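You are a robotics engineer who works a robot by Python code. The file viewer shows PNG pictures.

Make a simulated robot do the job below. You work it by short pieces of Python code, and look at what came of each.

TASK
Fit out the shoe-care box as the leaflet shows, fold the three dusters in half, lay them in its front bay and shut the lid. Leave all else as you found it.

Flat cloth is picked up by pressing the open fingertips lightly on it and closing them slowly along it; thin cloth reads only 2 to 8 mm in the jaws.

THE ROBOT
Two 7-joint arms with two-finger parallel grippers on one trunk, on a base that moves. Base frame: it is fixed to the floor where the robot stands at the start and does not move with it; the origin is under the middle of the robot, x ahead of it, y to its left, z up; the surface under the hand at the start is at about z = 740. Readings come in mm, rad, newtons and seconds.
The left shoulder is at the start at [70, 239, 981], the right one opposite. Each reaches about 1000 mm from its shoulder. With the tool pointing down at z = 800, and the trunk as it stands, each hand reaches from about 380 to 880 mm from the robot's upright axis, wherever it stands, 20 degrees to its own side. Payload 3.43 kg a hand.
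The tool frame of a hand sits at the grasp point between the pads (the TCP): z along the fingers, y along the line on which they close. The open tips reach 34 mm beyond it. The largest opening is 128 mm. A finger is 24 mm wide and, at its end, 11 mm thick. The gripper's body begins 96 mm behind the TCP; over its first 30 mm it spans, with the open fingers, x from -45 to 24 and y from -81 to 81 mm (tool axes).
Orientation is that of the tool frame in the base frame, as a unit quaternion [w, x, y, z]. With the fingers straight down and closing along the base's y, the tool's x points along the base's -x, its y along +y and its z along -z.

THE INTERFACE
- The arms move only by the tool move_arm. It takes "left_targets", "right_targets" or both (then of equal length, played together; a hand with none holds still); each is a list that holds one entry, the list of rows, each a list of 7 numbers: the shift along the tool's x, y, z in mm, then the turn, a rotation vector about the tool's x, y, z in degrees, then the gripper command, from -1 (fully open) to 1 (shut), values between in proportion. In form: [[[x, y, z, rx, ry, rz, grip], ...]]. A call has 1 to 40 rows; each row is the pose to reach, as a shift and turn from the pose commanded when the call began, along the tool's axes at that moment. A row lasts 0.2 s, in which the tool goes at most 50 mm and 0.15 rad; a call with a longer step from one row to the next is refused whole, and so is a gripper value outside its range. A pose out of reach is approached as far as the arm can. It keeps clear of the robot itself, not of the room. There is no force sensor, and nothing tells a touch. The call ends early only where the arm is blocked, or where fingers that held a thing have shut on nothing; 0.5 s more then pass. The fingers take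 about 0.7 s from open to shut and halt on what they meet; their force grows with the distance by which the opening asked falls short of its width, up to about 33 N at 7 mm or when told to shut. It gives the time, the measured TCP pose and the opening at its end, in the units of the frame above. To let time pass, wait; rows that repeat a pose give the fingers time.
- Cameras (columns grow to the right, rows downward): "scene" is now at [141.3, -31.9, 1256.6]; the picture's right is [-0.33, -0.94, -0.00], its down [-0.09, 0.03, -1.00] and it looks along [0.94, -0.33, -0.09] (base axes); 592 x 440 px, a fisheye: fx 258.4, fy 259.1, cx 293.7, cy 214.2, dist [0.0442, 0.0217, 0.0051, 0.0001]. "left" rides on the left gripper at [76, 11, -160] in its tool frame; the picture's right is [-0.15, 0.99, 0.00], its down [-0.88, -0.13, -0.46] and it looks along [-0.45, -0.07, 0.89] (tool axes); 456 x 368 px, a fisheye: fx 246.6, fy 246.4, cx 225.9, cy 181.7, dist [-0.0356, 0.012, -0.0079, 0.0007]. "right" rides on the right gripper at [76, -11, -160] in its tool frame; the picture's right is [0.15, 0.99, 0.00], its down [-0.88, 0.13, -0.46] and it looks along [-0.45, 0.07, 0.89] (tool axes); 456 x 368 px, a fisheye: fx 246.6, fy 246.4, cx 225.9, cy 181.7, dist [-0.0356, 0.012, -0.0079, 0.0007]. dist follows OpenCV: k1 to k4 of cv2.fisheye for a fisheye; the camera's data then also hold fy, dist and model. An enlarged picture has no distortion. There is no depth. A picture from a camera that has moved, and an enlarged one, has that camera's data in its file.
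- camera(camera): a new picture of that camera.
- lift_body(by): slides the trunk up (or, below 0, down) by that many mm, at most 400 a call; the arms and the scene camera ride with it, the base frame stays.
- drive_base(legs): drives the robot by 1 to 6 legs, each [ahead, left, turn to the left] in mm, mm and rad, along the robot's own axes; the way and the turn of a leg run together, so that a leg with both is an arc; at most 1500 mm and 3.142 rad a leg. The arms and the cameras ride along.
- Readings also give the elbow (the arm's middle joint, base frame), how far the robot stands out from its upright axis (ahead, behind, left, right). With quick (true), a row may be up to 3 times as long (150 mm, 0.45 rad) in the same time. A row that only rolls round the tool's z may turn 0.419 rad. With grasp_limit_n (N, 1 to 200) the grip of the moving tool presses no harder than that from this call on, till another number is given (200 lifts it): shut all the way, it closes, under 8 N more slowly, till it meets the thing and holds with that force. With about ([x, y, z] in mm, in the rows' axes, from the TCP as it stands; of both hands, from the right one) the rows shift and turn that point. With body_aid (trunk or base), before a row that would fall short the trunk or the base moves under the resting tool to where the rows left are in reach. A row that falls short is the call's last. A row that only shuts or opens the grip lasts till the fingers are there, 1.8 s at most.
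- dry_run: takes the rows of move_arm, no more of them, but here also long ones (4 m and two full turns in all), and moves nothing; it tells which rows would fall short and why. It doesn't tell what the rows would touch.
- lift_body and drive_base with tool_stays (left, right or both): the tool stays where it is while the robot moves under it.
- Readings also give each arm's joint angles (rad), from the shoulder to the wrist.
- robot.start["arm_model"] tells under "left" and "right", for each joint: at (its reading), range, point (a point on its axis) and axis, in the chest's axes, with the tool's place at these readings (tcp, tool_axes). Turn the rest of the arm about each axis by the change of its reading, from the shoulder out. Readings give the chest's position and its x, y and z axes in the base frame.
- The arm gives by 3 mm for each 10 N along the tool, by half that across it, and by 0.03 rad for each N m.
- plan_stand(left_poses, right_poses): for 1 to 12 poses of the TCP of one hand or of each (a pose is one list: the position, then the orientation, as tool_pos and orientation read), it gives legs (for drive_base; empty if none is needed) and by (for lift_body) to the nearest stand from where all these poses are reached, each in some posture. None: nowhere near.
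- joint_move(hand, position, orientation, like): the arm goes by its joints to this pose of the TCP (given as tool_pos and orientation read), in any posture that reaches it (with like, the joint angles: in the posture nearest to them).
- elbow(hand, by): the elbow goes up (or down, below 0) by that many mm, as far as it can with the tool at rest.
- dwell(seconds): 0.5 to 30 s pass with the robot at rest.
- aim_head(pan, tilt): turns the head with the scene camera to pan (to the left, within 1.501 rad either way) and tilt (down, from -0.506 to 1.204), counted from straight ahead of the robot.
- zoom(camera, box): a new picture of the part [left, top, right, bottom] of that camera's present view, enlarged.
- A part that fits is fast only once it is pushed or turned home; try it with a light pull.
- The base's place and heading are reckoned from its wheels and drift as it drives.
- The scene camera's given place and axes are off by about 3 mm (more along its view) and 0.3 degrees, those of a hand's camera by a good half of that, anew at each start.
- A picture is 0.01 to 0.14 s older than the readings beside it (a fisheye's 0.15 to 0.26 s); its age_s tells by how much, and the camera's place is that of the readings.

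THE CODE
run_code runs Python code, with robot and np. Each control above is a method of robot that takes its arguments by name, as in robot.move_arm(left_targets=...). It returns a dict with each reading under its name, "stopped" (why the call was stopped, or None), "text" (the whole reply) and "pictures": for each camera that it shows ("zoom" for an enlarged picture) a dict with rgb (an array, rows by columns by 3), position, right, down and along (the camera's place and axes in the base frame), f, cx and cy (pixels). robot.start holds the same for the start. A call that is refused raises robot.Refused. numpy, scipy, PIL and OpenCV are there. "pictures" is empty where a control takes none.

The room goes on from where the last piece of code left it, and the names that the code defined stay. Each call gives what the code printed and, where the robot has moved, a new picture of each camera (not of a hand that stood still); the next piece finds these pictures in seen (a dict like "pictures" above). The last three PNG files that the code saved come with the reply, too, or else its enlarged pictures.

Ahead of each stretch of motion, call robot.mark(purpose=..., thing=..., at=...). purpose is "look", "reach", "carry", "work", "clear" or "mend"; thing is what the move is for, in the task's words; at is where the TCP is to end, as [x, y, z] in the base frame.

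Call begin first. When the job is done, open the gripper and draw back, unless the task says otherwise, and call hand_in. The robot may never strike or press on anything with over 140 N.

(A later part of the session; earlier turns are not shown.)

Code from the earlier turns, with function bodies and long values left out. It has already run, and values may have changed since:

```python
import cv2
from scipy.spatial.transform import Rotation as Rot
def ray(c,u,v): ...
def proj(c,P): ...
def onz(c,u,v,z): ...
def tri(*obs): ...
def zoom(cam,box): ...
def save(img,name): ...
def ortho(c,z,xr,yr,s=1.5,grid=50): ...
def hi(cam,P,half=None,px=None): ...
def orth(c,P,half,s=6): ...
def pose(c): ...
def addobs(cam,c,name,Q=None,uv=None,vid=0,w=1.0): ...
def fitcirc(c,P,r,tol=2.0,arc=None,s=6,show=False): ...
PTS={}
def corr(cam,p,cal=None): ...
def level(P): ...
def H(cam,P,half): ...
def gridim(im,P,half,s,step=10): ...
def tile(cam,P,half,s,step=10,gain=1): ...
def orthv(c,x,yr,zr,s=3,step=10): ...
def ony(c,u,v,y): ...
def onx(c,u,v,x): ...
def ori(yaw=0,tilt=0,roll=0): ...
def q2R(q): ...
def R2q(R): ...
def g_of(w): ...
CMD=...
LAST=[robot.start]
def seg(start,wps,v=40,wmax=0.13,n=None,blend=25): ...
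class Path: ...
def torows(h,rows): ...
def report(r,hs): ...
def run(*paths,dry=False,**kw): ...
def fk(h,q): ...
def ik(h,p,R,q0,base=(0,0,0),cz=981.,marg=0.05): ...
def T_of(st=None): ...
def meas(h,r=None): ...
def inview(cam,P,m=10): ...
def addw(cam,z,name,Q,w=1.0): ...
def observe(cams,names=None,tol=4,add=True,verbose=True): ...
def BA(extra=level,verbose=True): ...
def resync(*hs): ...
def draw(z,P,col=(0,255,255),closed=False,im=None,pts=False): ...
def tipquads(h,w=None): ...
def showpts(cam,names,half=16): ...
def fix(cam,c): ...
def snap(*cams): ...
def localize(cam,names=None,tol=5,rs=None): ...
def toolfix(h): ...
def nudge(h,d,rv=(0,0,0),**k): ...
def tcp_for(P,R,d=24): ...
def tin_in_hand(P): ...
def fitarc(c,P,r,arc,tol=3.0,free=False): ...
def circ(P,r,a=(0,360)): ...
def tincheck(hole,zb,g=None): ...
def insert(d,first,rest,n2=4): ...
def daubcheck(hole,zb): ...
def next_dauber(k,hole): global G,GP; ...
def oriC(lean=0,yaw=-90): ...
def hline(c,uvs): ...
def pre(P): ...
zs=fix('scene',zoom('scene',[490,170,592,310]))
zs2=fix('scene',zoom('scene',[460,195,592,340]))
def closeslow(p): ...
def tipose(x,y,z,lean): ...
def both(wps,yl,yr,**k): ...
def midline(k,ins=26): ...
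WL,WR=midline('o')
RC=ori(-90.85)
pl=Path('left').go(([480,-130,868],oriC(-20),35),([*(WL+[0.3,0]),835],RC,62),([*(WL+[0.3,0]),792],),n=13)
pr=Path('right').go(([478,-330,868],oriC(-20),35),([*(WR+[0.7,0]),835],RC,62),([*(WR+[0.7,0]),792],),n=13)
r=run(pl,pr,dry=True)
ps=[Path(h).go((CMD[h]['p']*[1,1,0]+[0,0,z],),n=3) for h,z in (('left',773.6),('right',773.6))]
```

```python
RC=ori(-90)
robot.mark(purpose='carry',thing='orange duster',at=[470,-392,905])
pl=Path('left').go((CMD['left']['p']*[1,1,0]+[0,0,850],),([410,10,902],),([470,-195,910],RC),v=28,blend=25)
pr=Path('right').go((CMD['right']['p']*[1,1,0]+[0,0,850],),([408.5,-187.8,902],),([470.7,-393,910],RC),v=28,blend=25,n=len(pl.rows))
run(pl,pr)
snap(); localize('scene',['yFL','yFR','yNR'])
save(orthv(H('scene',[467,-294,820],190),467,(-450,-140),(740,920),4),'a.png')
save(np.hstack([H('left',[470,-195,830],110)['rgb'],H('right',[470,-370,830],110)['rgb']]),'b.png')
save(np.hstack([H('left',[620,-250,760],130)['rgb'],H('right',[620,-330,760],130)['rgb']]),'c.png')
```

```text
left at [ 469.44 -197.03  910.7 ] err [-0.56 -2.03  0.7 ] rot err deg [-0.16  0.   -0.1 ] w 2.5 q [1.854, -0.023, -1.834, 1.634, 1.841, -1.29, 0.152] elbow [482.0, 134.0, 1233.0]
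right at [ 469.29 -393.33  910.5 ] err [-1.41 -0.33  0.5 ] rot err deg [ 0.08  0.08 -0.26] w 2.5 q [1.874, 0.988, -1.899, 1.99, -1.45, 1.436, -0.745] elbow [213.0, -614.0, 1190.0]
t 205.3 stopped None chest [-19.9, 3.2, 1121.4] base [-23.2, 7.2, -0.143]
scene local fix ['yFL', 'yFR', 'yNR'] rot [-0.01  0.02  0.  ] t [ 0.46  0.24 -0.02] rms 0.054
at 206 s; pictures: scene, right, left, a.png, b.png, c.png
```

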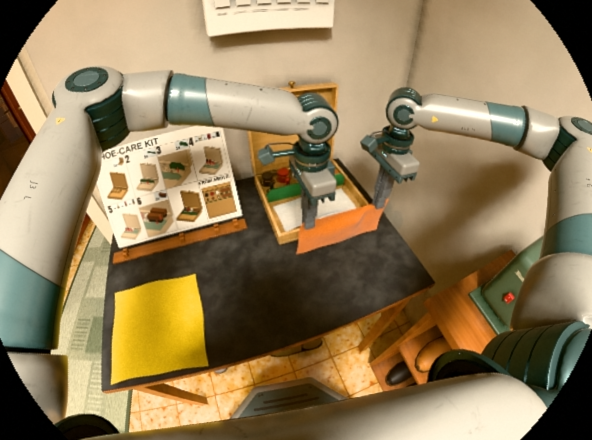

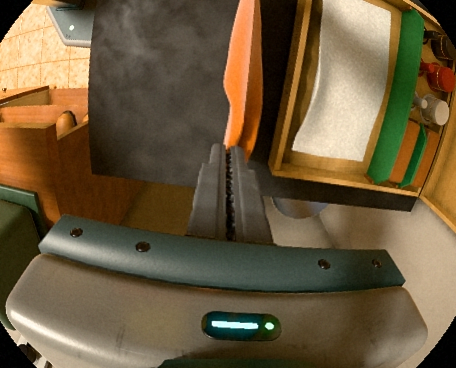

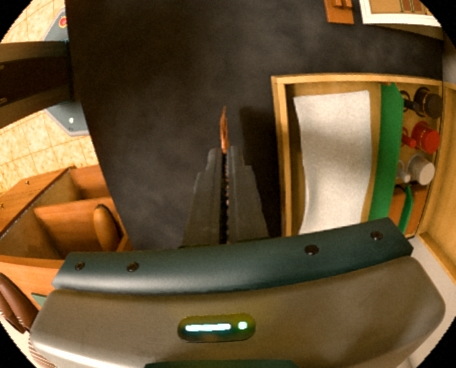

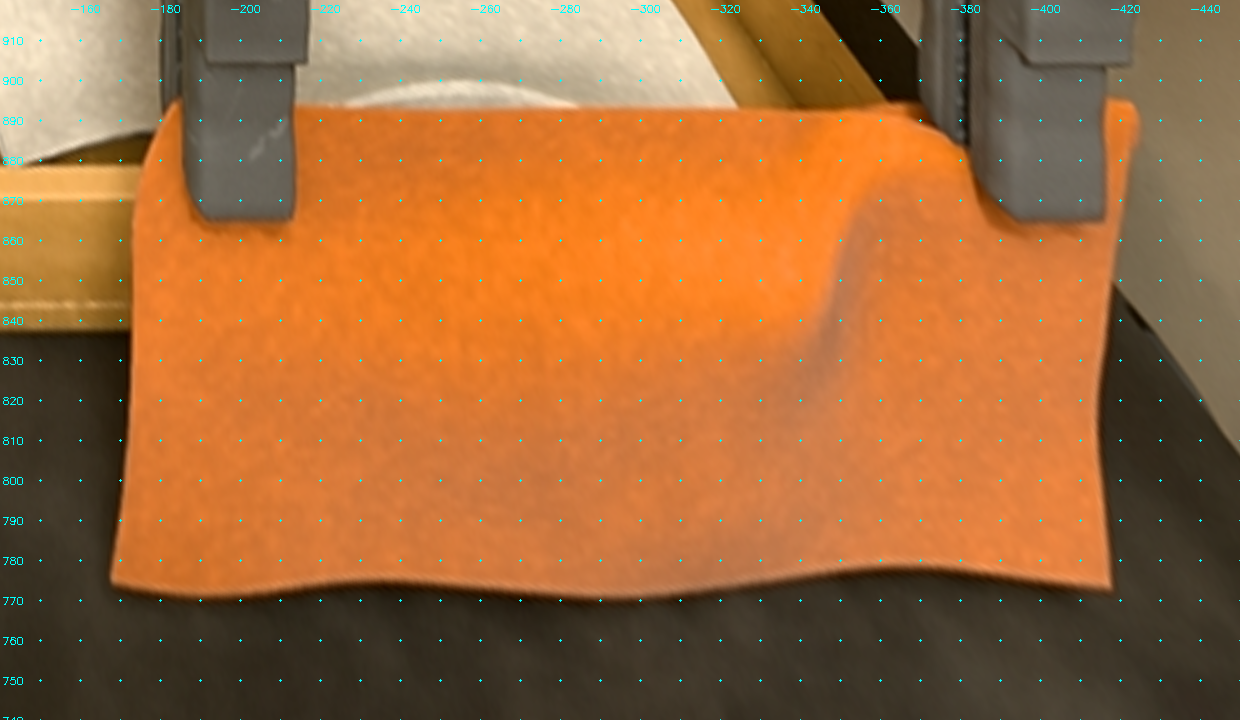

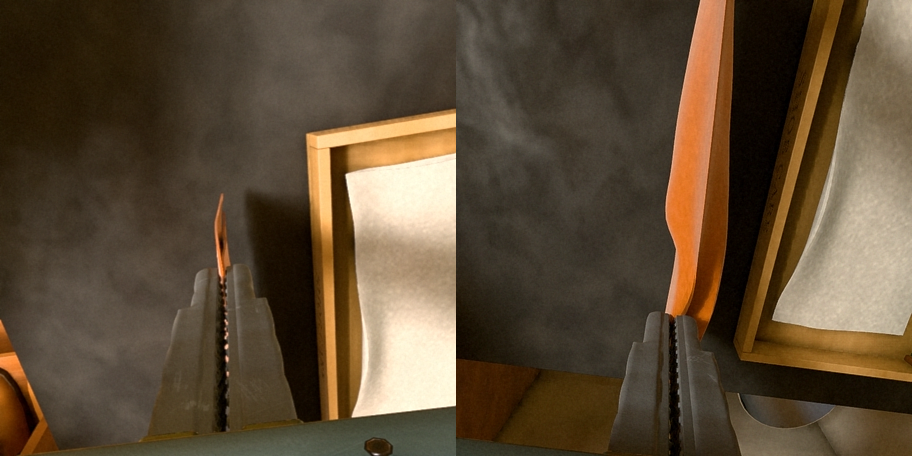

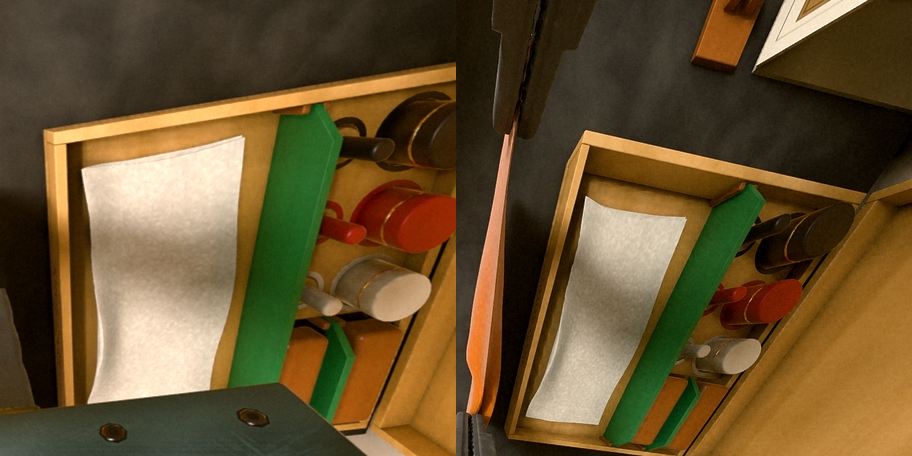

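```python
print('machine top',tri((zs,490,104),(zs2,383,56)),tri((zs,335,158),(zs2,330,74)))
YL,YR=-195.5,-394.0
robot.mark(purpose='carry',thing='orange duster',at=[562,-394,793])
pl,pr=both([(505,895,0),(660,897,0),(694,884,0),(690,856,-3),(665,843,-11),(636,817,-23),(608,790,-36),(585,769,-45)],YL,YR,v=24,blend=12,n=23)
r=run(pl,pr,dry=True)
q1,e=ik('right',*pr.cur[:2],np.array(LAST[0]['right_joint angles']),(-23,7,-.143),1121); print('elbow',(Rot.from_euler('z',-.143).apply(fk('right',q1)[2])+[-21,3,1121])[3])
if 'every row' in r['text']: run(pl,pr)
snap()
save(np.hstack([H('left',[600,-220,760],100)['rgb'],H('right',[600,-340,760],100)['rgb']]),'a.png')
save(np.hstack([tile('left',[620,-200,755],90,3.8,10,gain=1.3),tile('right',[620,-350,755],90,3.8,10,gain=1.3)]),'b.png')
```

```text
machine top (array([ 159.55, -694.61,  978.64]), array([0.66, 0.66])) (array([ 169.17, -602.96,  956.56]), array([0.36, 0.36]))
23 rows: every row is in reach
elbow [ 177.34 -634.26 1065.67]
left at [ 560.94 -197.8   793.9 ] err [-0.32 -2.3   0.86] rot err deg [-0.21  0.43 -0.01] w 2.5 q [1.656, -0.164, -2.119, 1.719, 0.871, -1.433, 0.693] elbow [479.0, 77.0, 1145.0]
right at [ 561.09 -394.4   794.3 ] err [-0.87 -0.4   1.26] rot err deg [0.04 0.18 0.  ] w 2.5 q [1.45, 1.073, -1.913, 2.119, -2.7, 0.902, -0.18] elbow [186.0, -632.0, 1088.0]
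t 211.4 stopped None chest [-20.2, 3.0, 1126.0] base [-23.2, 7.2, -0.143]
at 211 s; pictures: scene, right, left, a.png, b.png
```

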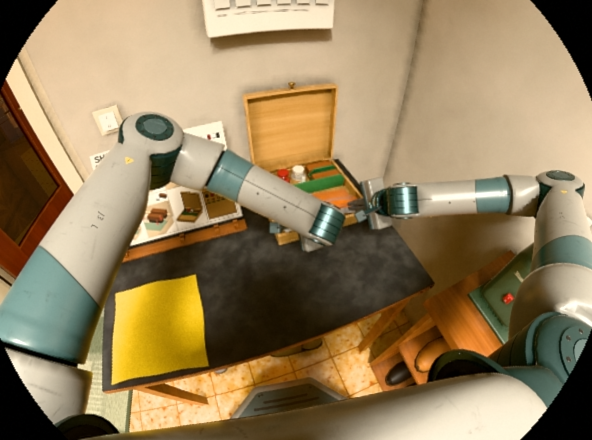

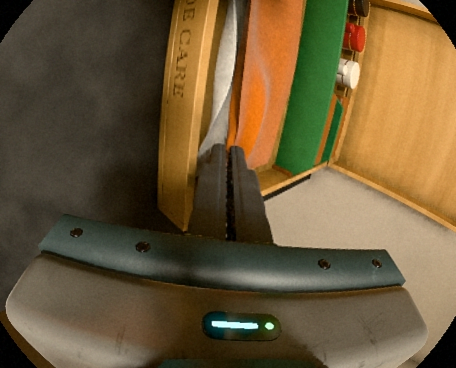

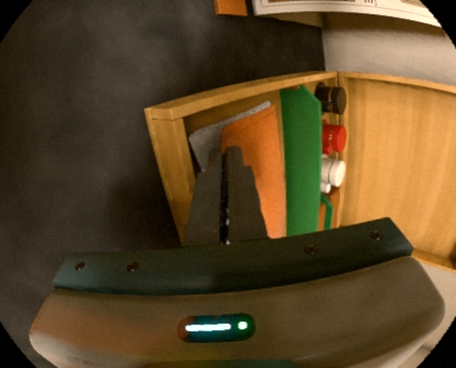

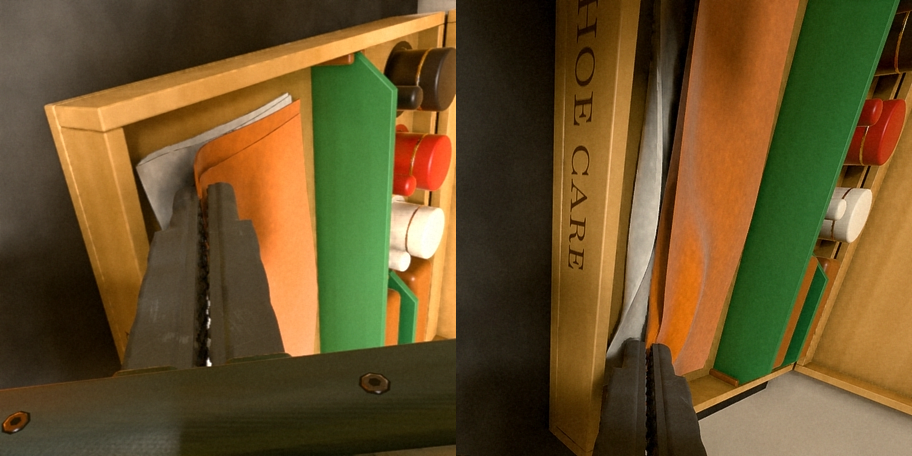

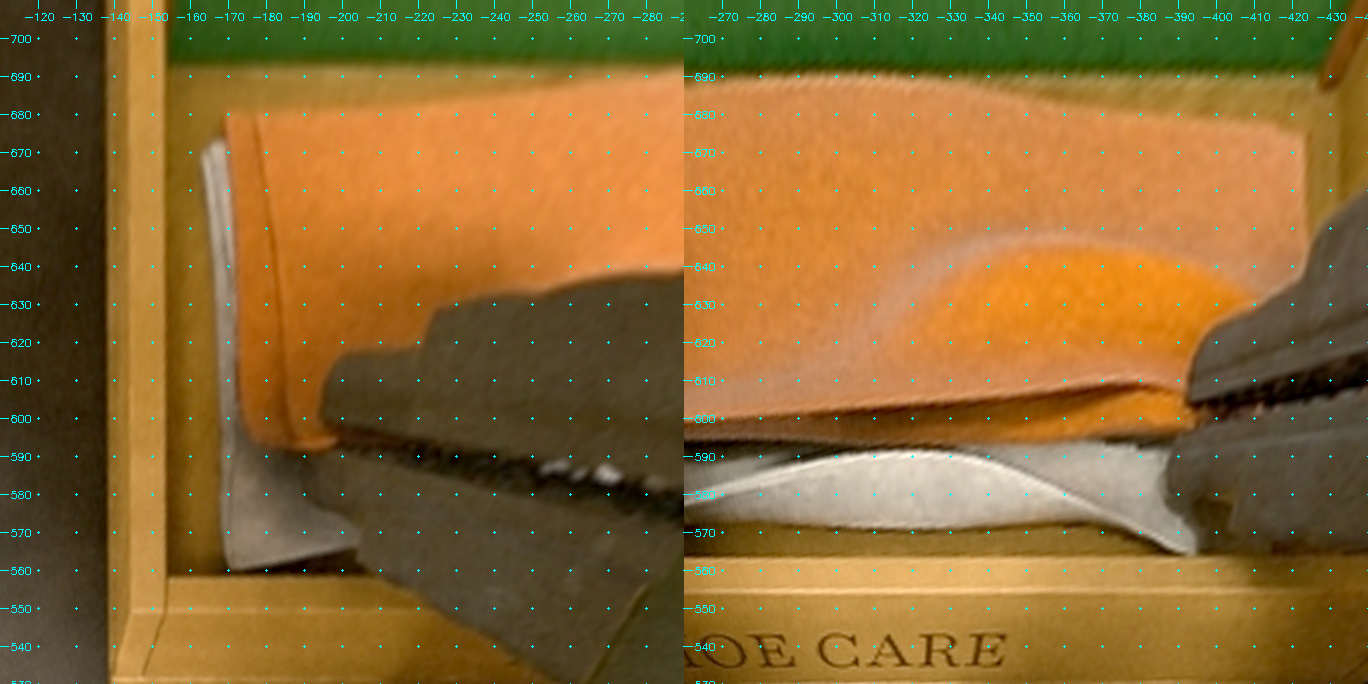

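```python
robot.mark(purpose='work',thing='orange duster',at=[555,-394,797])
pl,pr=both([(578,773,-45)],YL,YR,n=3)
run(pl,pr)
snap('left','right')
save(np.hstack([H('left',[600,-220,760],100)['rgb'],H('right',[600,-320,760],100)['rgb']]),'c.png')
robot.mark(purpose='clear',thing='orange duster',at=[530,-395,850])
ps=[]
for h in ('left','right'):
    c=CMD[h]; p=Path(h); p.go((c['p']+[1.5,0,1.5],None,14),n=1).hold(1).go((c['p']-c['R'].apply([0,0,28])+[2,0,2],),(c['p']-c['R'].apply([0,0,45])+[6,0,24],),v=18,blend=8); ps.append(p)
run(*ps)
snap()
save(np.hstack([H('left',[610,-220,760],110)['rgb'],H('right',[610,-340,760],110)['rgb']]),'a.png')
save(np.hstack([tile('left',[620,-200,755],90,3.8,10,gain=1.3),tile('right',[620,-350,755],90,3.8,10,gain=1.3)]),'b.png')
```

```text
left at [ 554.44 -197.79  797.9 ] err [ 0.18 -2.29  0.86] rot err deg [-0.29  0.36 -0.05] w 2.5 q [1.662, -0.166, -2.112, 1.738, 0.874, -1.45, 0.703] elbow [478.0, 76.0, 1147.0]
right at [ 554.49 -394.69  797.3 ] err [-0.47 -0.69  0.26] rot err deg [0.04 0.18 0.  ] w 2.5 q [1.452, 1.087, -1.911, 2.14, -2.7, 0.913, -0.182] elbow [181.0, -634.0, 1089.0]
t 212.4 stopped None chest [-20.2, 2.8, 1125.8] base [-23.2, 7.2, -0.143]
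left at [ 527.95 -195.24  852.7 ] err [-0.49  0.26 -0.16] rot err deg [-0.06  0.28  0.05] w 13.6 q [1.758, -0.161, -2.033, 1.848, 0.967, -1.524, 0.724] elbow [475.0, 78.0, 1189.0]
right at [ 528.09 -394.14  853.3 ] err [-1.05 -0.14  0.44] rot err deg [0.04 0.18 0.  ] w 13.6 q [1.564, 1.162, -1.895, 2.271, -2.578, 0.99, -0.243] elbow [154.0, -646.0, 1114.0]
t 215.2 stopped None chest [-20.5, 2.8, 1125.2] base [-23.2, 7.2, -0.143]
at 215 s; pictures: scene, right, left, c.png, a.png, b.png
```

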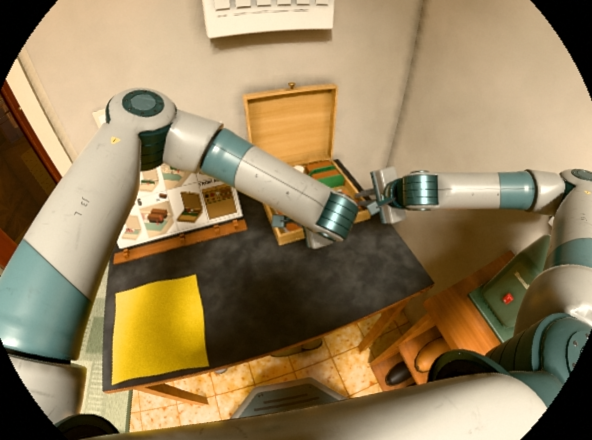

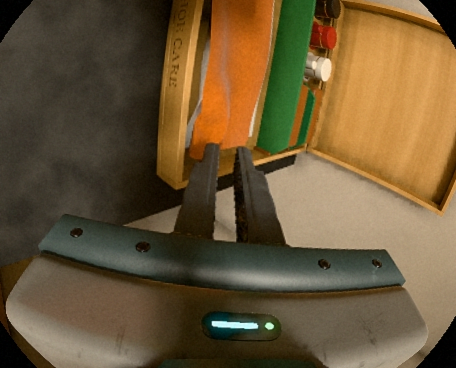

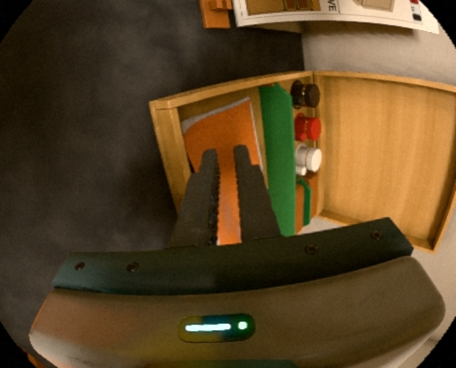

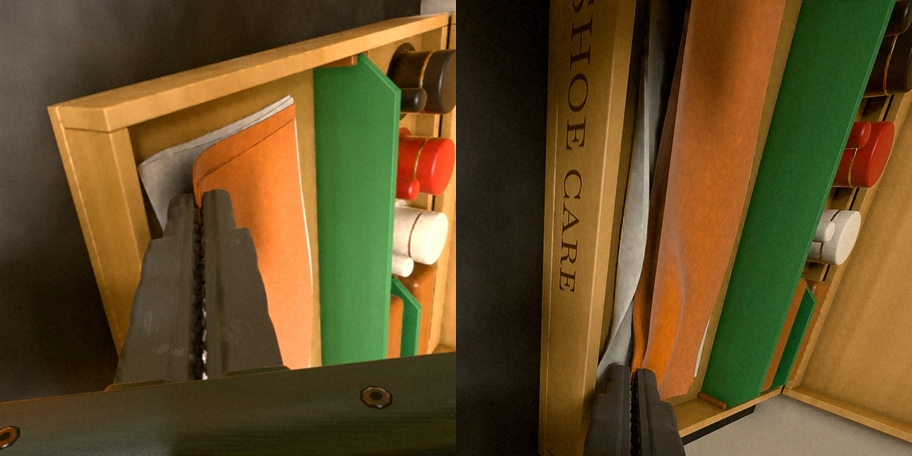

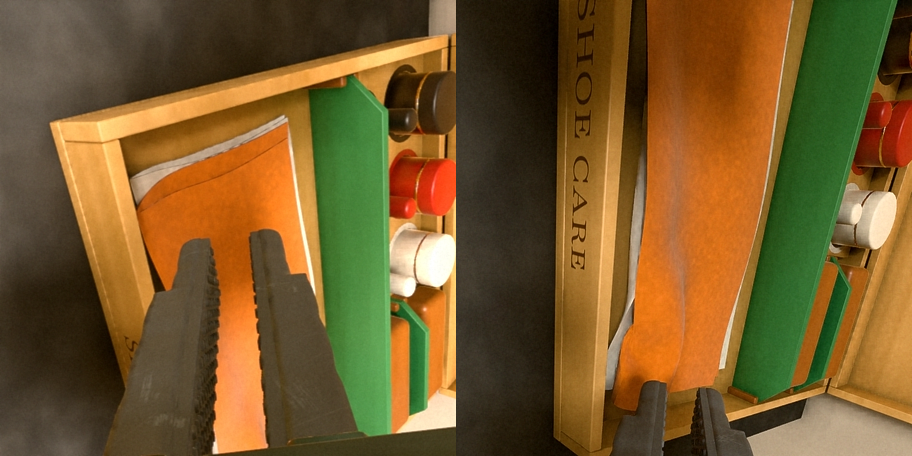

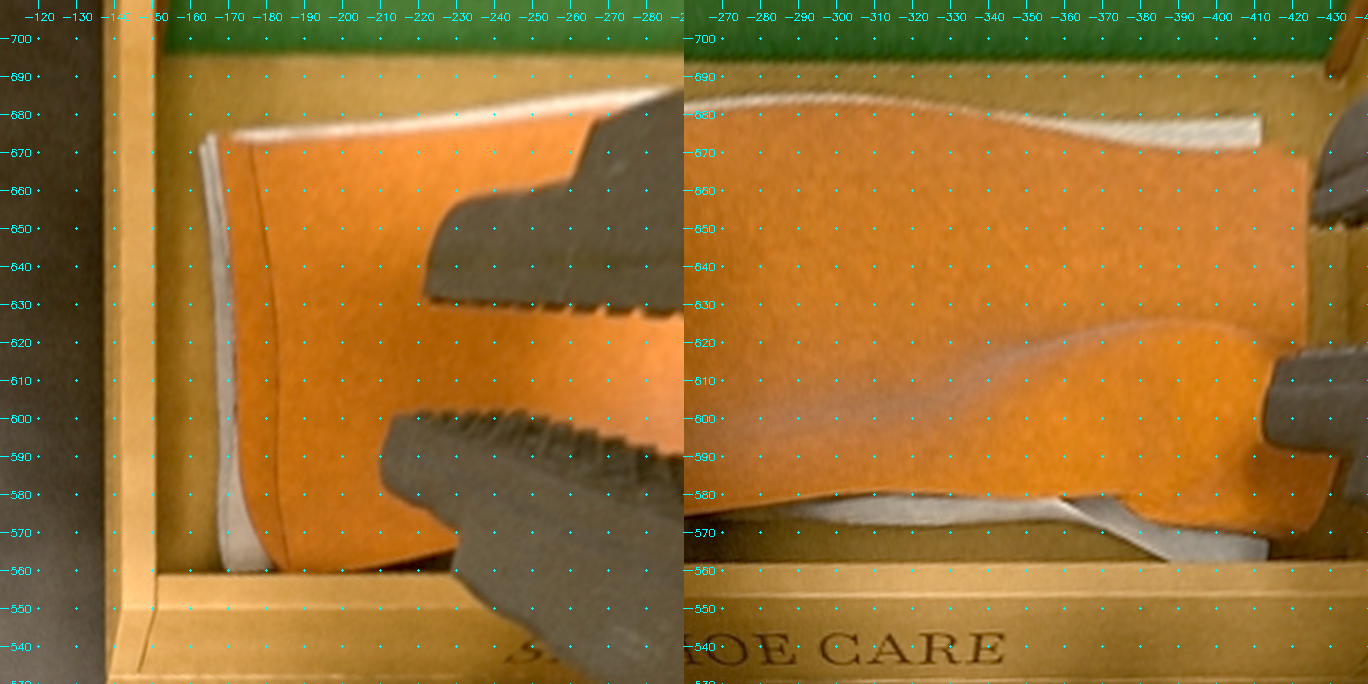

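```python
PTS['yNL']=PTS['yNR']+(PTS['oNL']-PTS['oNR'])
WL,WR=midline('y'); print(WL,WR); yNL=PTS.pop('yNL')
RC=ori(-90.85)
robot.mark(purpose='reach',thing='yellow duster',at=[*WR,775])
pl=Path('left').go(([490,-110,872],oriC(-28),30),([410,290,860],RC,62),([*(WL+[0.3,0]),825],RC,62),([*(WL+[0.3,0]),792],),n=18)
pr=Path('right').go(([488,-310,872],oriC(-28),30),([408,92,860],RC,62),([*(WR+[0.9,0]),825],RC,62),([*(WR+[0.9,0]),792],),n=18)
r=run(pl,pr,dry=True)
if 'every row' in r['text']: run(pl,pr)
snap(); localize('scene',['yFL','yFR','yNR'])
save(H('scene',[620,-294,760],170)['rgb'],'a.png')
for h in ('left','right'): localize(h,['yFL','yFR','yNR']); print(toolfix(h)[0])
```

```text
[392.37 335.24] [389.53 137.64]
18 rows: every row is in reach
left at [392.79 334.7  791.7 ] err [ 0.12 -0.54 -0.3 ] rot err deg [-0.24  0.08  0.1 ] w 61.6 q [1.784, 1.365, -2.166, 2.433, 1.297, -1.288, -0.347] elbow [252.0, 626.0, 1132.0]
right at [389.94 137.11 791.3 ] err [-0.49 -0.53 -0.7 ] rot err deg [0.   0.16 0.26] w 60.5 q [1.496, -0.178, -1.77, 1.773, -1.684, 1.403, 0.264] elbow [437.0, -194.0, 1089.0]
t 220.3 stopped None chest [-20.3, 8.0, 1125.8] base [-23.2, 7.2, -0.143]
scene local fix ['yFR', 'yNR'] rot [ 0.02  0.01 -0.04] t [ 0.4   0.21 -0.34] rms 0.024
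left local fix ['yFL'] rot [ 0.    0.01 -0.  ] t [-0.43  0.14 -0.27] rms 0.0072
[392.33 334.86 791.43]
right local fix ['yFR', 'yNR'] rot [-0.01 -0.04 -0.03] t [ 0.91 -0.48  0.1 ] rms 0.0324
[390.91 136.59 791.42]
at 220 s; pictures: scene, right, left, a.png
```

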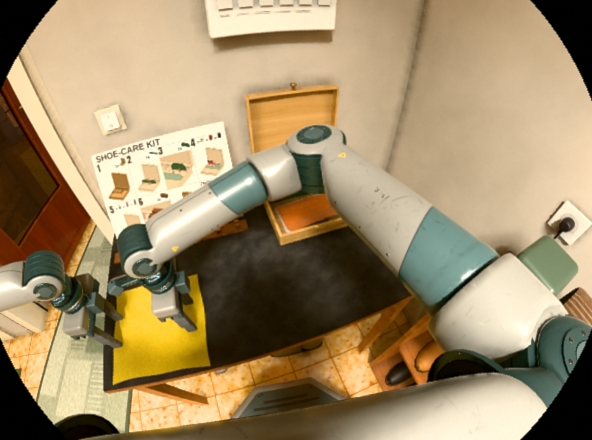

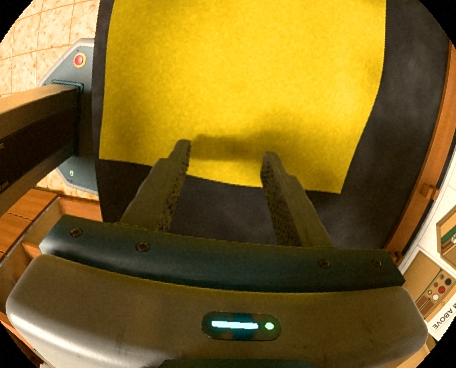

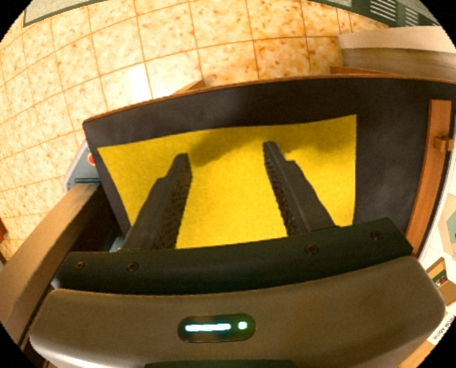

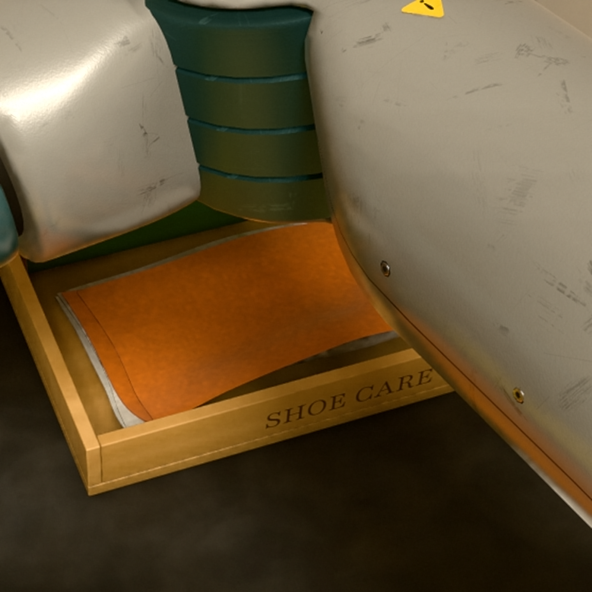

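```python
robot.mark(purpose='work',thing='yellow duster',at=[*WR,775])
ps=[Path(h).go((CMD[h]['p']*[1,1,0]+[dx,0,z],),n=3) for h,z,dx in (('left',774.0,0),('right',774.0,-1.0))]
for p in ps:
    for w in (55,48,41,34,27,20,14,0): p.grip(w)
run(*ps)
snap()
save(np.hstack([tile('left',[391,300,742.4],140,2.6,25),tile('right',[391,190,742.4],140,2.6,25)]),'b.png')
save(H('scene',[391,237,750],170)['rgb'],'a.png')
```

```text
left at [393.59 333.8  775.8 ] err [ 0.92 -1.44  1.8 ] rot err deg [-0.41 -0.24  0.1 ] w 2.5 q [1.682, 1.361, -2.11, 2.417, 1.25, -1.265, -0.34] elbow [254.0, 625.0, 1122.0]
right at [388.54 137.51 775.6 ] err [-0.89 -0.13  1.6 ] rot err deg [ 0.    0.16 -0.14] w 2.5 q [1.48, -0.185, -1.799, 1.759, -1.702, 1.381, 0.271] elbow [434.9, -191.0, 1081.0]
t 223.9 stopped None chest [-21.0, 7.5, 1125.5] base [-23.2, 7.2, -0.143]
at 224 s; pictures: scene, right, left, b.png, a.png
```

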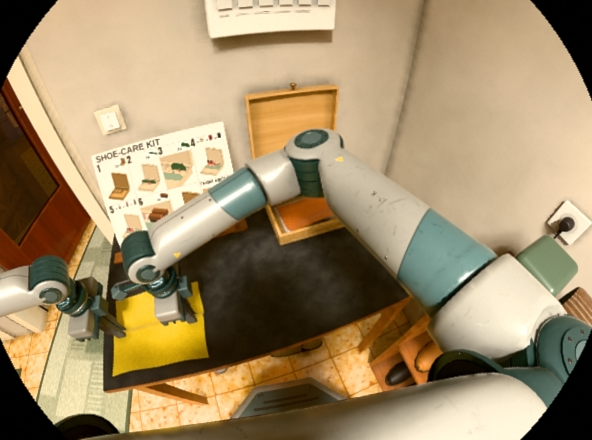

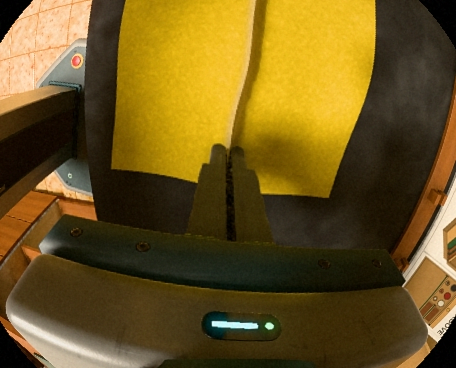

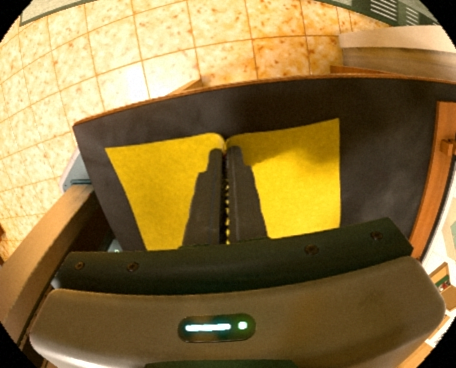

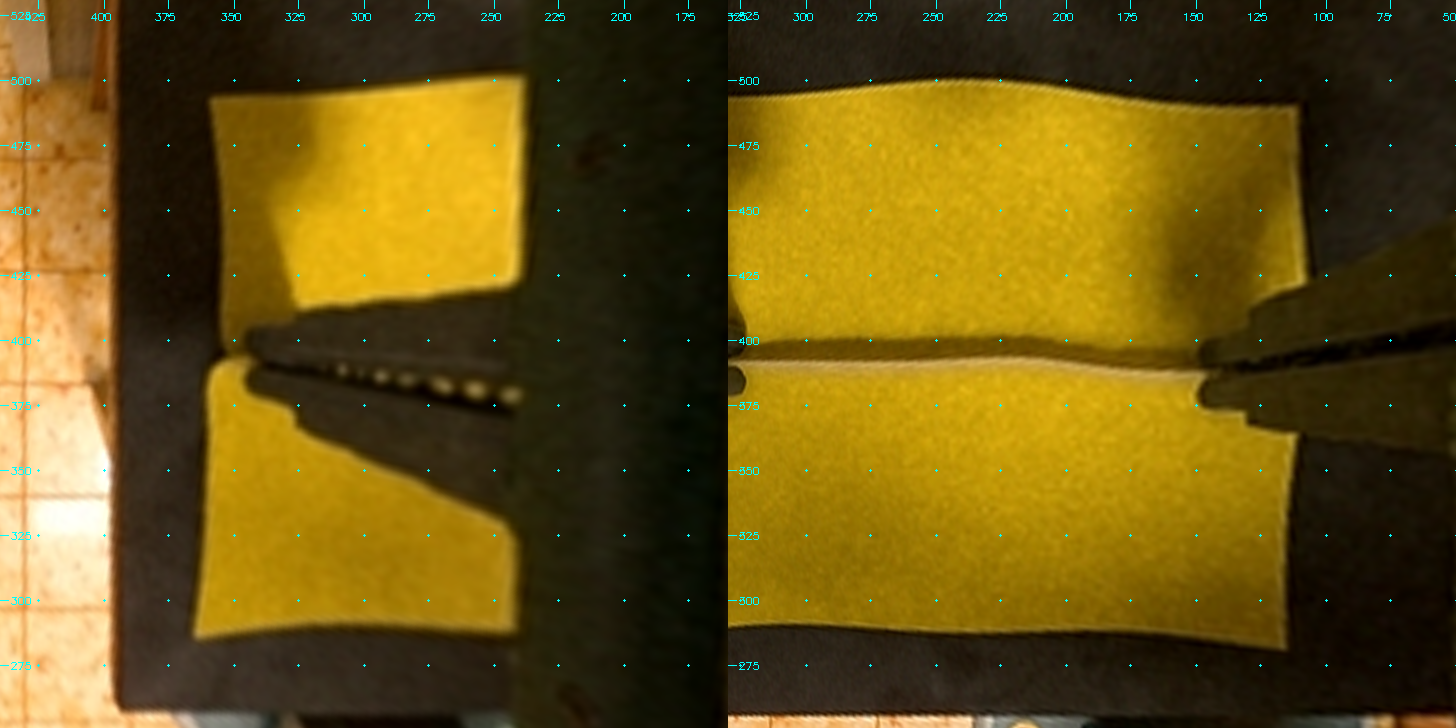

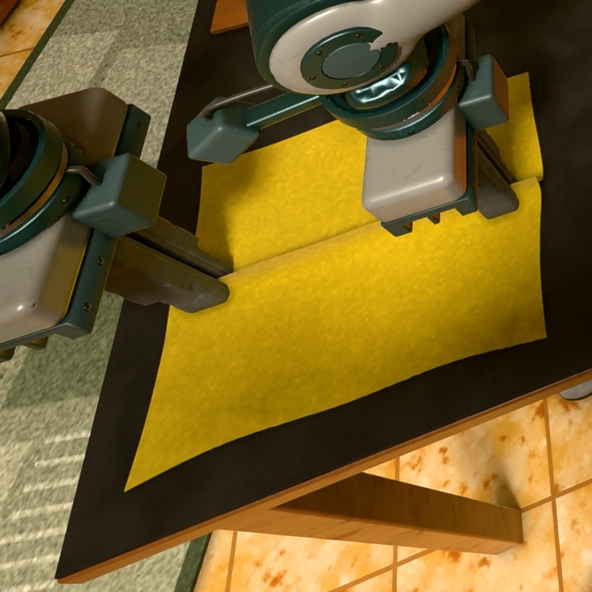

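```python
RC=ori(-90)
robot.mark(purpose='carry',thing='yellow duster',at=[470,-392,905])
pl=Path('left').go((CMD['left']['p']*[1,1,0]+[0,0,850],),([410,295,904],),([470,-195,914],RC),v=32,blend=25)
pr=Path('right').go((CMD['right']['p']*[1,1,0]+[0,0,850],),([407.5,97.3,904],),([470.7,-392.7,914],RC),v=32,blend=25,n=len(pl.rows))
r=run(pl,pr,dry=True)
if 'every row' in r['text']: run(pl,pr)
snap()
save(orthv(H('scene',[467,-294,820],190),467,(-450,-140),(740,920),4),'a.png')
zl=H('left',[620,-250,760],130); zr=H('right',[620,-330,760],130)
save(cv2.resize(np.hstack([zl['rgb'],zr['rgb']]),None,fx=1.5,fy=1.5),'c.png')
save(np.hstack([tile('left',[620,-240,757],110,3.1,10,gain=1.2),tile('right',[620,-340,757],110,3.1,10,gain=1.2)]),'b.png')
```

```text
22 rows: every row is in reach
left at [ 469.95 -195.23  914.3 ] err [-0.05 -0.23  0.3 ] rot err deg [-0.08  0.08 -0.1 ] w 2.5 q [1.789, -0.003, -1.758, 1.637, 1.777, -1.37, 0.171] elbow [489.0, 140.0, 1212.0]
right at [ 469.79 -392.73  913.8 ] err [-0.91 -0.03 -0.2 ] rot err deg [-0.16  0.    0.06] w 2.5 q [1.684, 1.005, -1.642, 1.991, -1.511, 1.567, -0.731] elbow [215.0, -618.0, 1152.0]
t 229.7 stopped None chest [-19.9, 3.1, 1124.9] base [-23.2, 7.2, -0.143]
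at 230 s; pictures: scene, right, left, a.png, c.png, b.png
```

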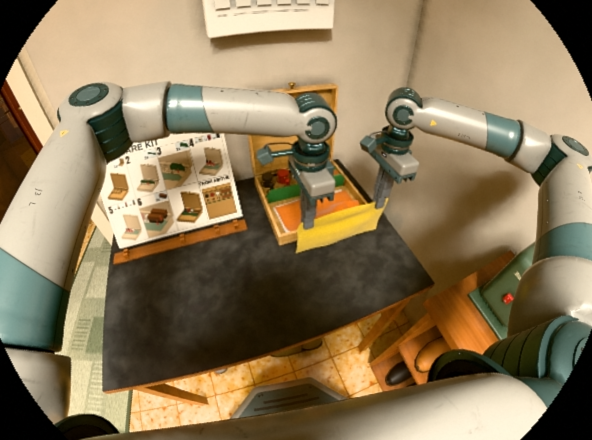

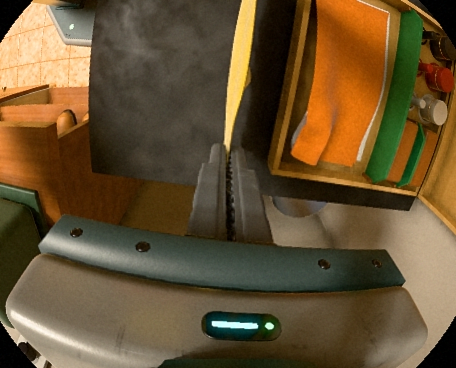

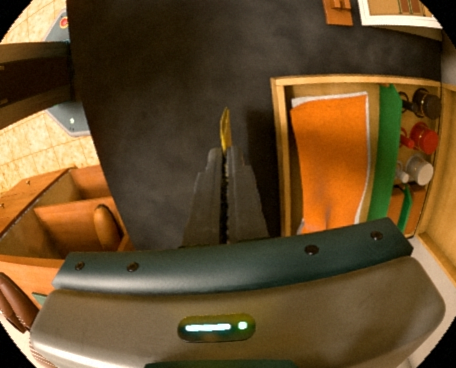

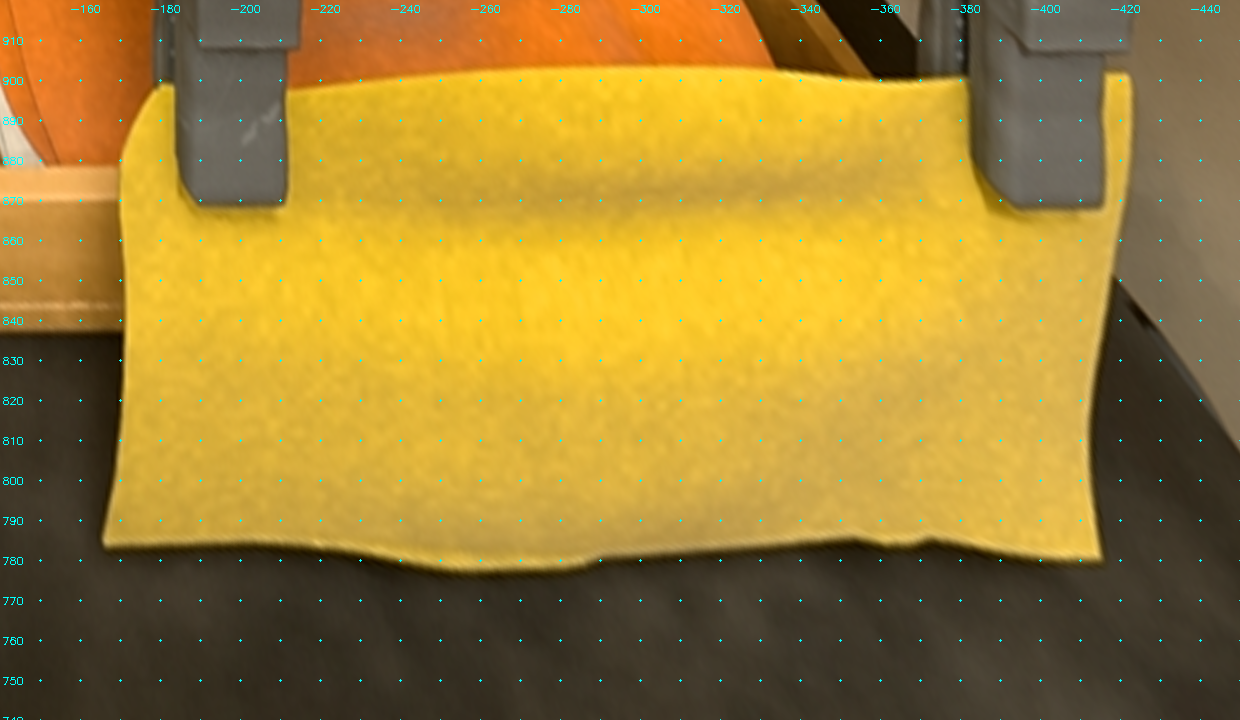

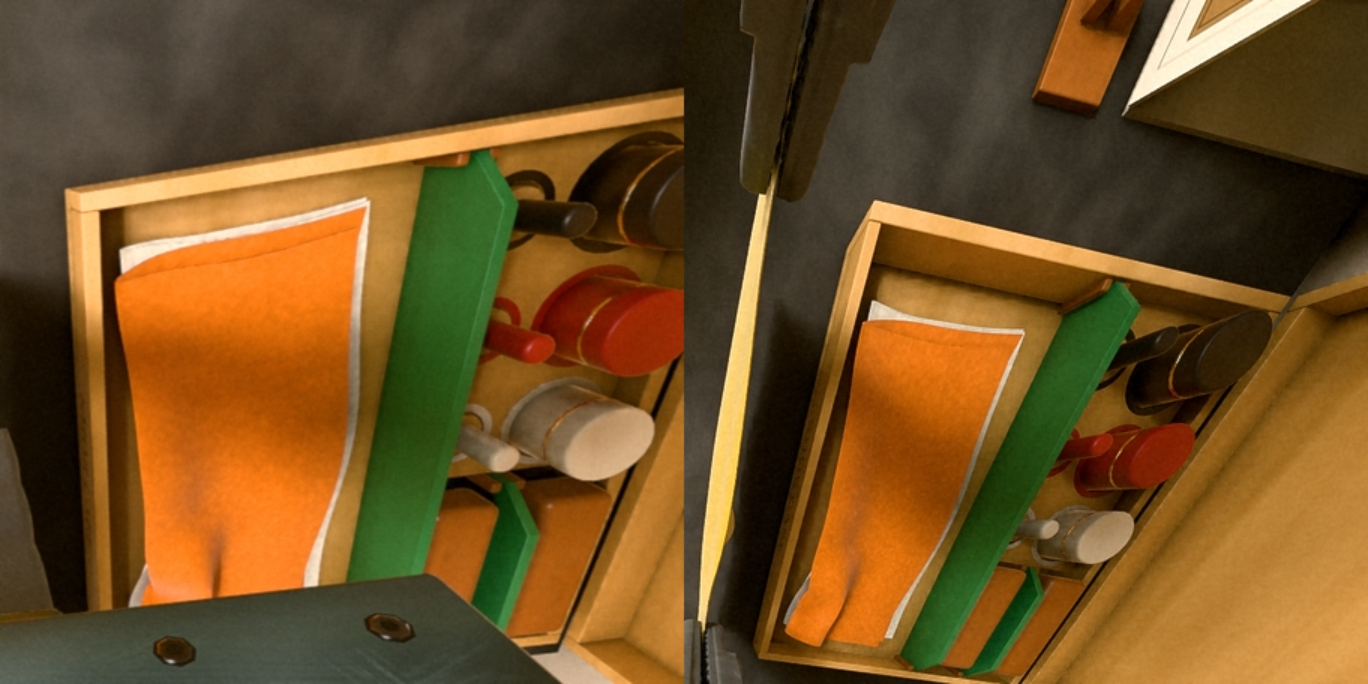

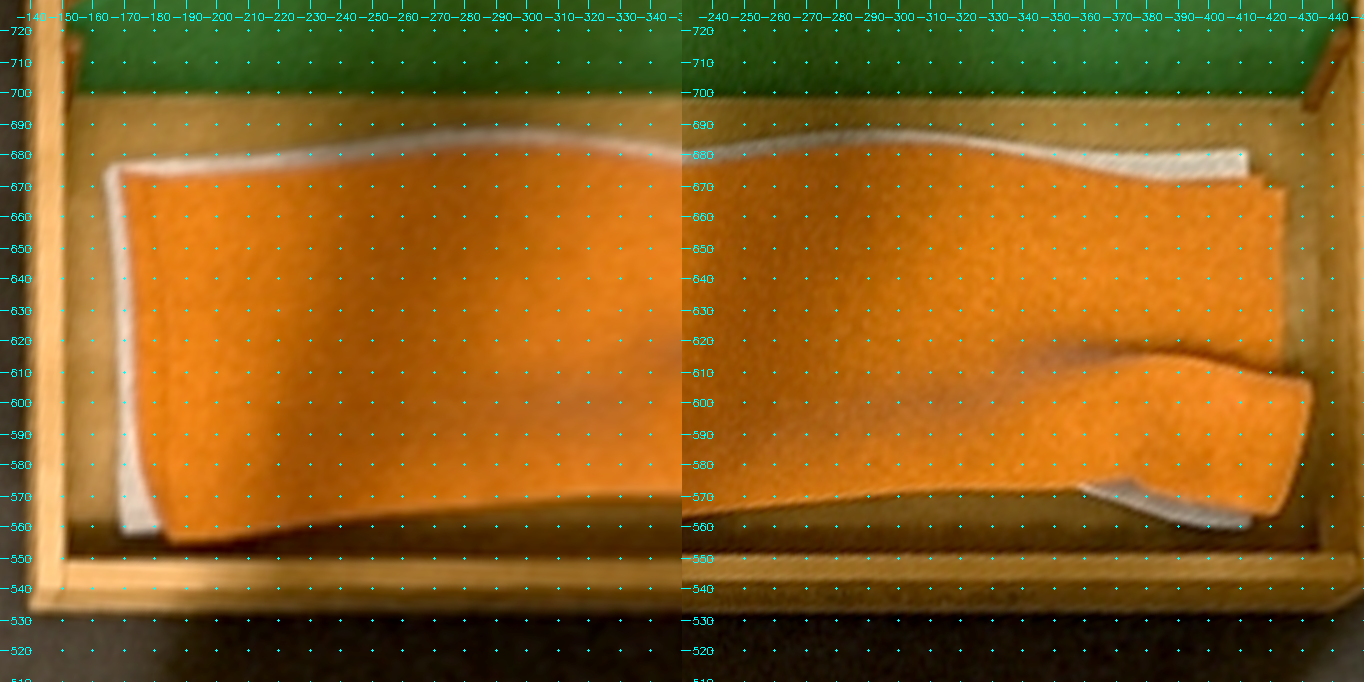

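```python
r=robot.elbow(hand='right',by=55); LAST[0]={**LAST[0],**r}; print(r['right_elbow'],r['right_tool_pos'],r['right_width'],r['stopped'])
YL,YR=-197.0,-396.0
robot.mark(purpose='carry',thing='yellow duster',at=[570,-396,800])
pl,pr=both([(505,896,0),(660,898,0),(696,884,0),(692,856,-3),(668,844,-11),(640,820,-23),(613,795,-35),(592,777,-44)],YL,YR,v=24,blend=12,n=23)
r=run(pl,pr,dry=True)
if 'every row' in r['text']: run(pl,pr)
snap()
save(cv2.resize(np.hstack([H('left',[600,-220,760],100)['rgb'],H('right',[600,-340,760],100)['rgb']]),None,fx=1.4,fy=1.4),'a.png')
save(np.hstack([tile('left',[620,-200,758],90,3.8,10,gain=1.3),tile('right',[620,-350,758],90,3.8,10,gain=1.3)]),'b.png')
```

```text
[214.0, -612.0, 1205.0] [468.6, -392.4, 914.3] 2.5 None
23 rows: every row is in reach
left at [ 568.34 -197.61  802.2 ] err [-0.34 -0.61  0.74] rot err deg [-0.19  0.26 -0.27] w 2.5 q [1.684, -0.155, -2.117, 1.714, 0.902, -1.4, 0.668] elbow [480.0, 81.0, 1156.0]
right at [ 568.79 -395.91  801.7 ] err [-0.59  0.09  0.24] rot err deg [0.24 0.16 0.17] w 2.5 q [1.515, 1.061, -1.957, 2.1, -2.642, 0.883, -0.197] elbow [193.0, -630.0, 1100.0]
t 236.3 stopped None chest [-20.2, 2.8, 1125.2] base [-23.2, 7.2, -0.143]
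at 236 s; pictures: scene, right, left, a.png, b.png
```

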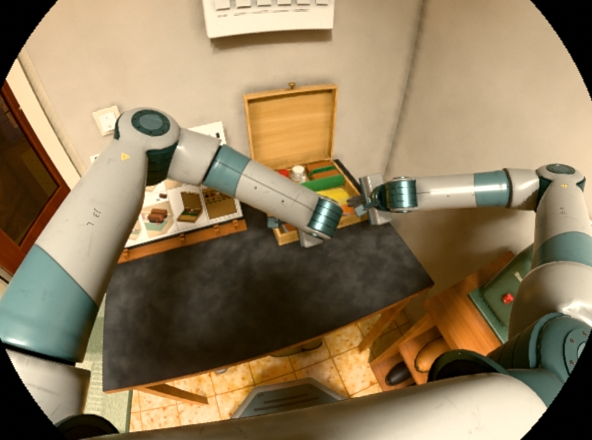

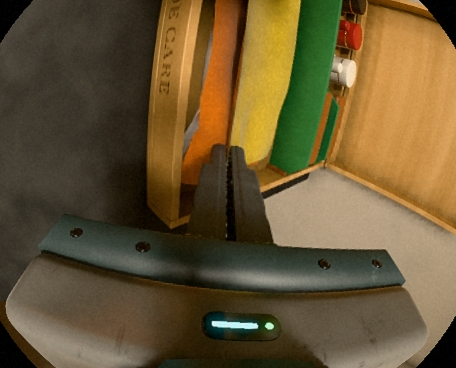

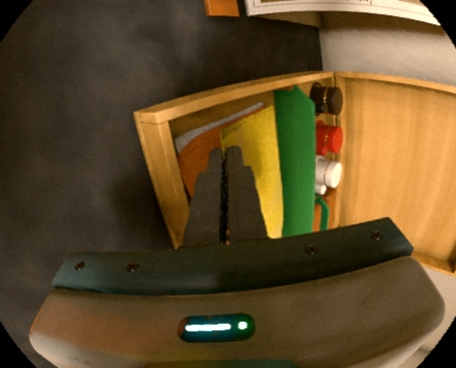

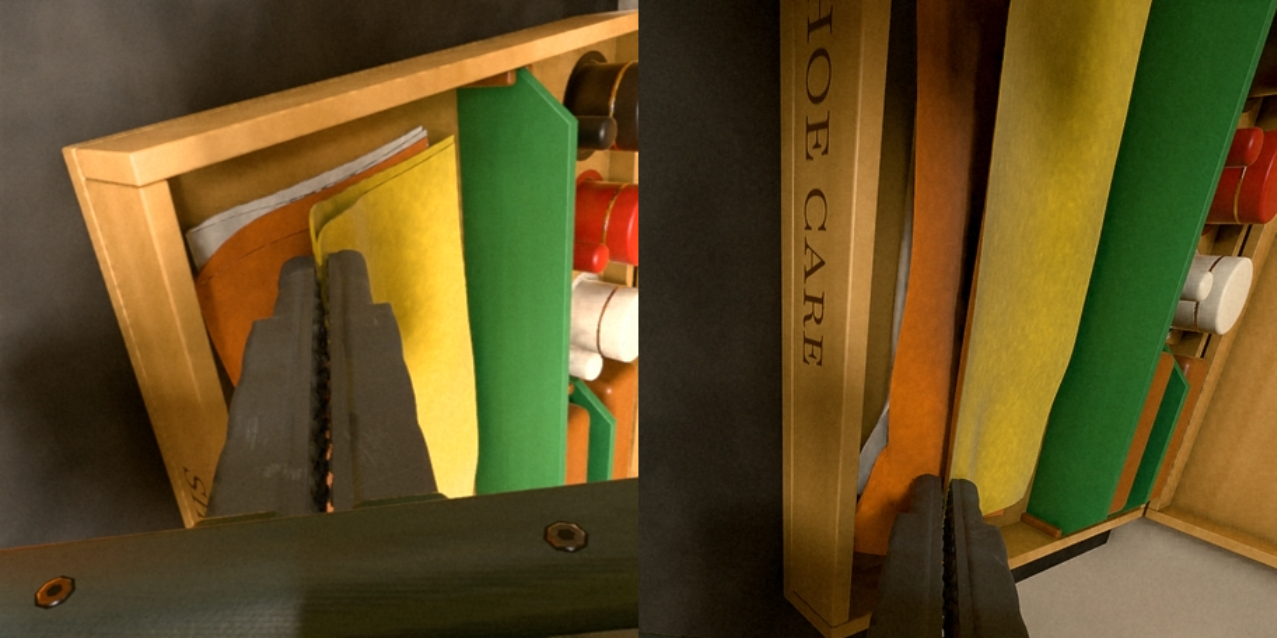

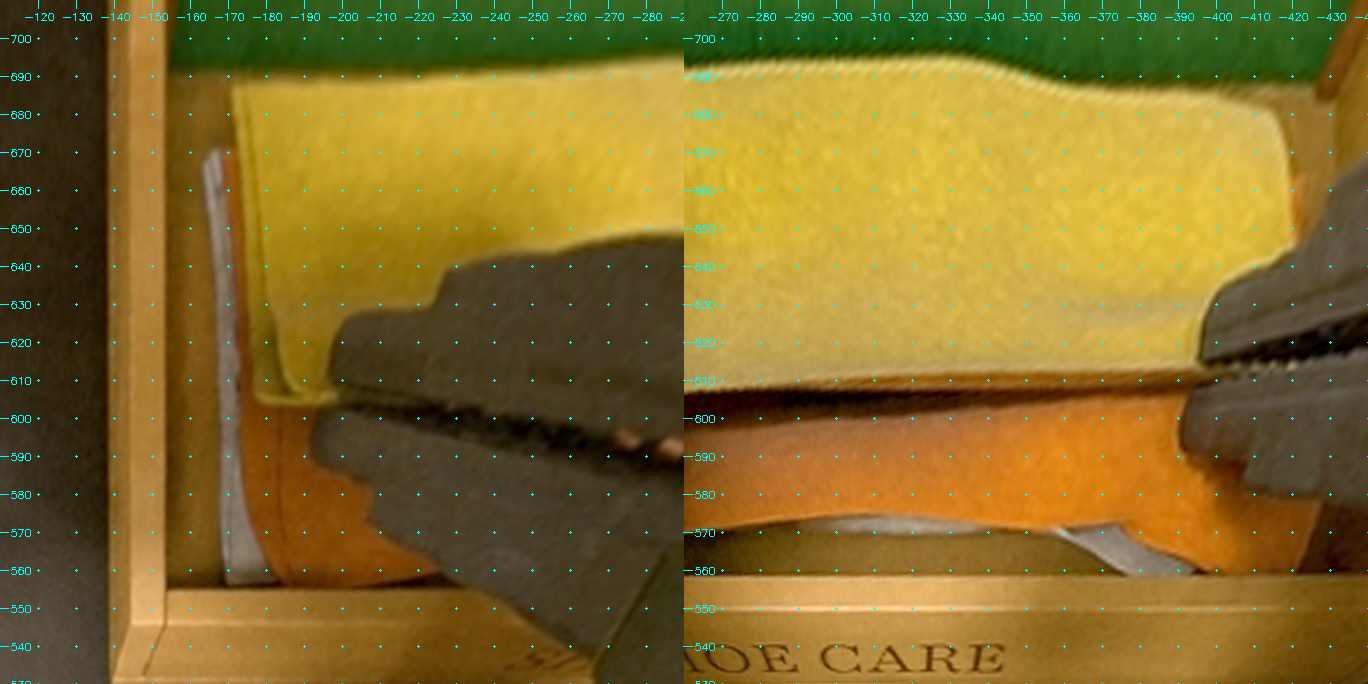

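```python
robot.mark(purpose='work',thing='yellow duster',at=[558,-396,800])
pl,pr=both([(582,776,-45)],YL,YR,n=3)
run(pl,pr)
snap('left','right')
save(cv2.resize(np.hstack([H('left',[620,-220,760],100)['rgb'],H('right',[640,-370,760],80)['rgb']]),None,fx=1.4,fy=1.4),'a.png')
save(np.hstack([tile('left',[620,-200,758],90,3.8,10,gain=1.3),tile('right',[620,-350,758],90,3.8,10,gain=1.3)]),'b.png')
```

```text
left at [ 558.04 -197.89  800.6 ] err [-0.22 -0.89  0.56] rot err deg [-0.04  0.18 -0.21] w 2.5 q [1.681, -0.169, -2.122, 1.735, 0.888, -1.431, 0.702] elbow [477.0, 75.0, 1154.0]
right at [ 558.19 -395.99  800.  ] err [-0.77  0.01 -0.04] rot err deg [0.03 0.28 0.26] w 2.5 q [1.494, 1.082, -1.951, 2.131, -2.686, 0.895, -0.178] elbow [184.0, -633.0, 1096.0]
t 237.3 stopped None chest [-20.3, 2.7, 1125.2] base [-23.2, 7.2, -0.143]
at 237 s; pictures: scene, right, left, a.png, b.png
```

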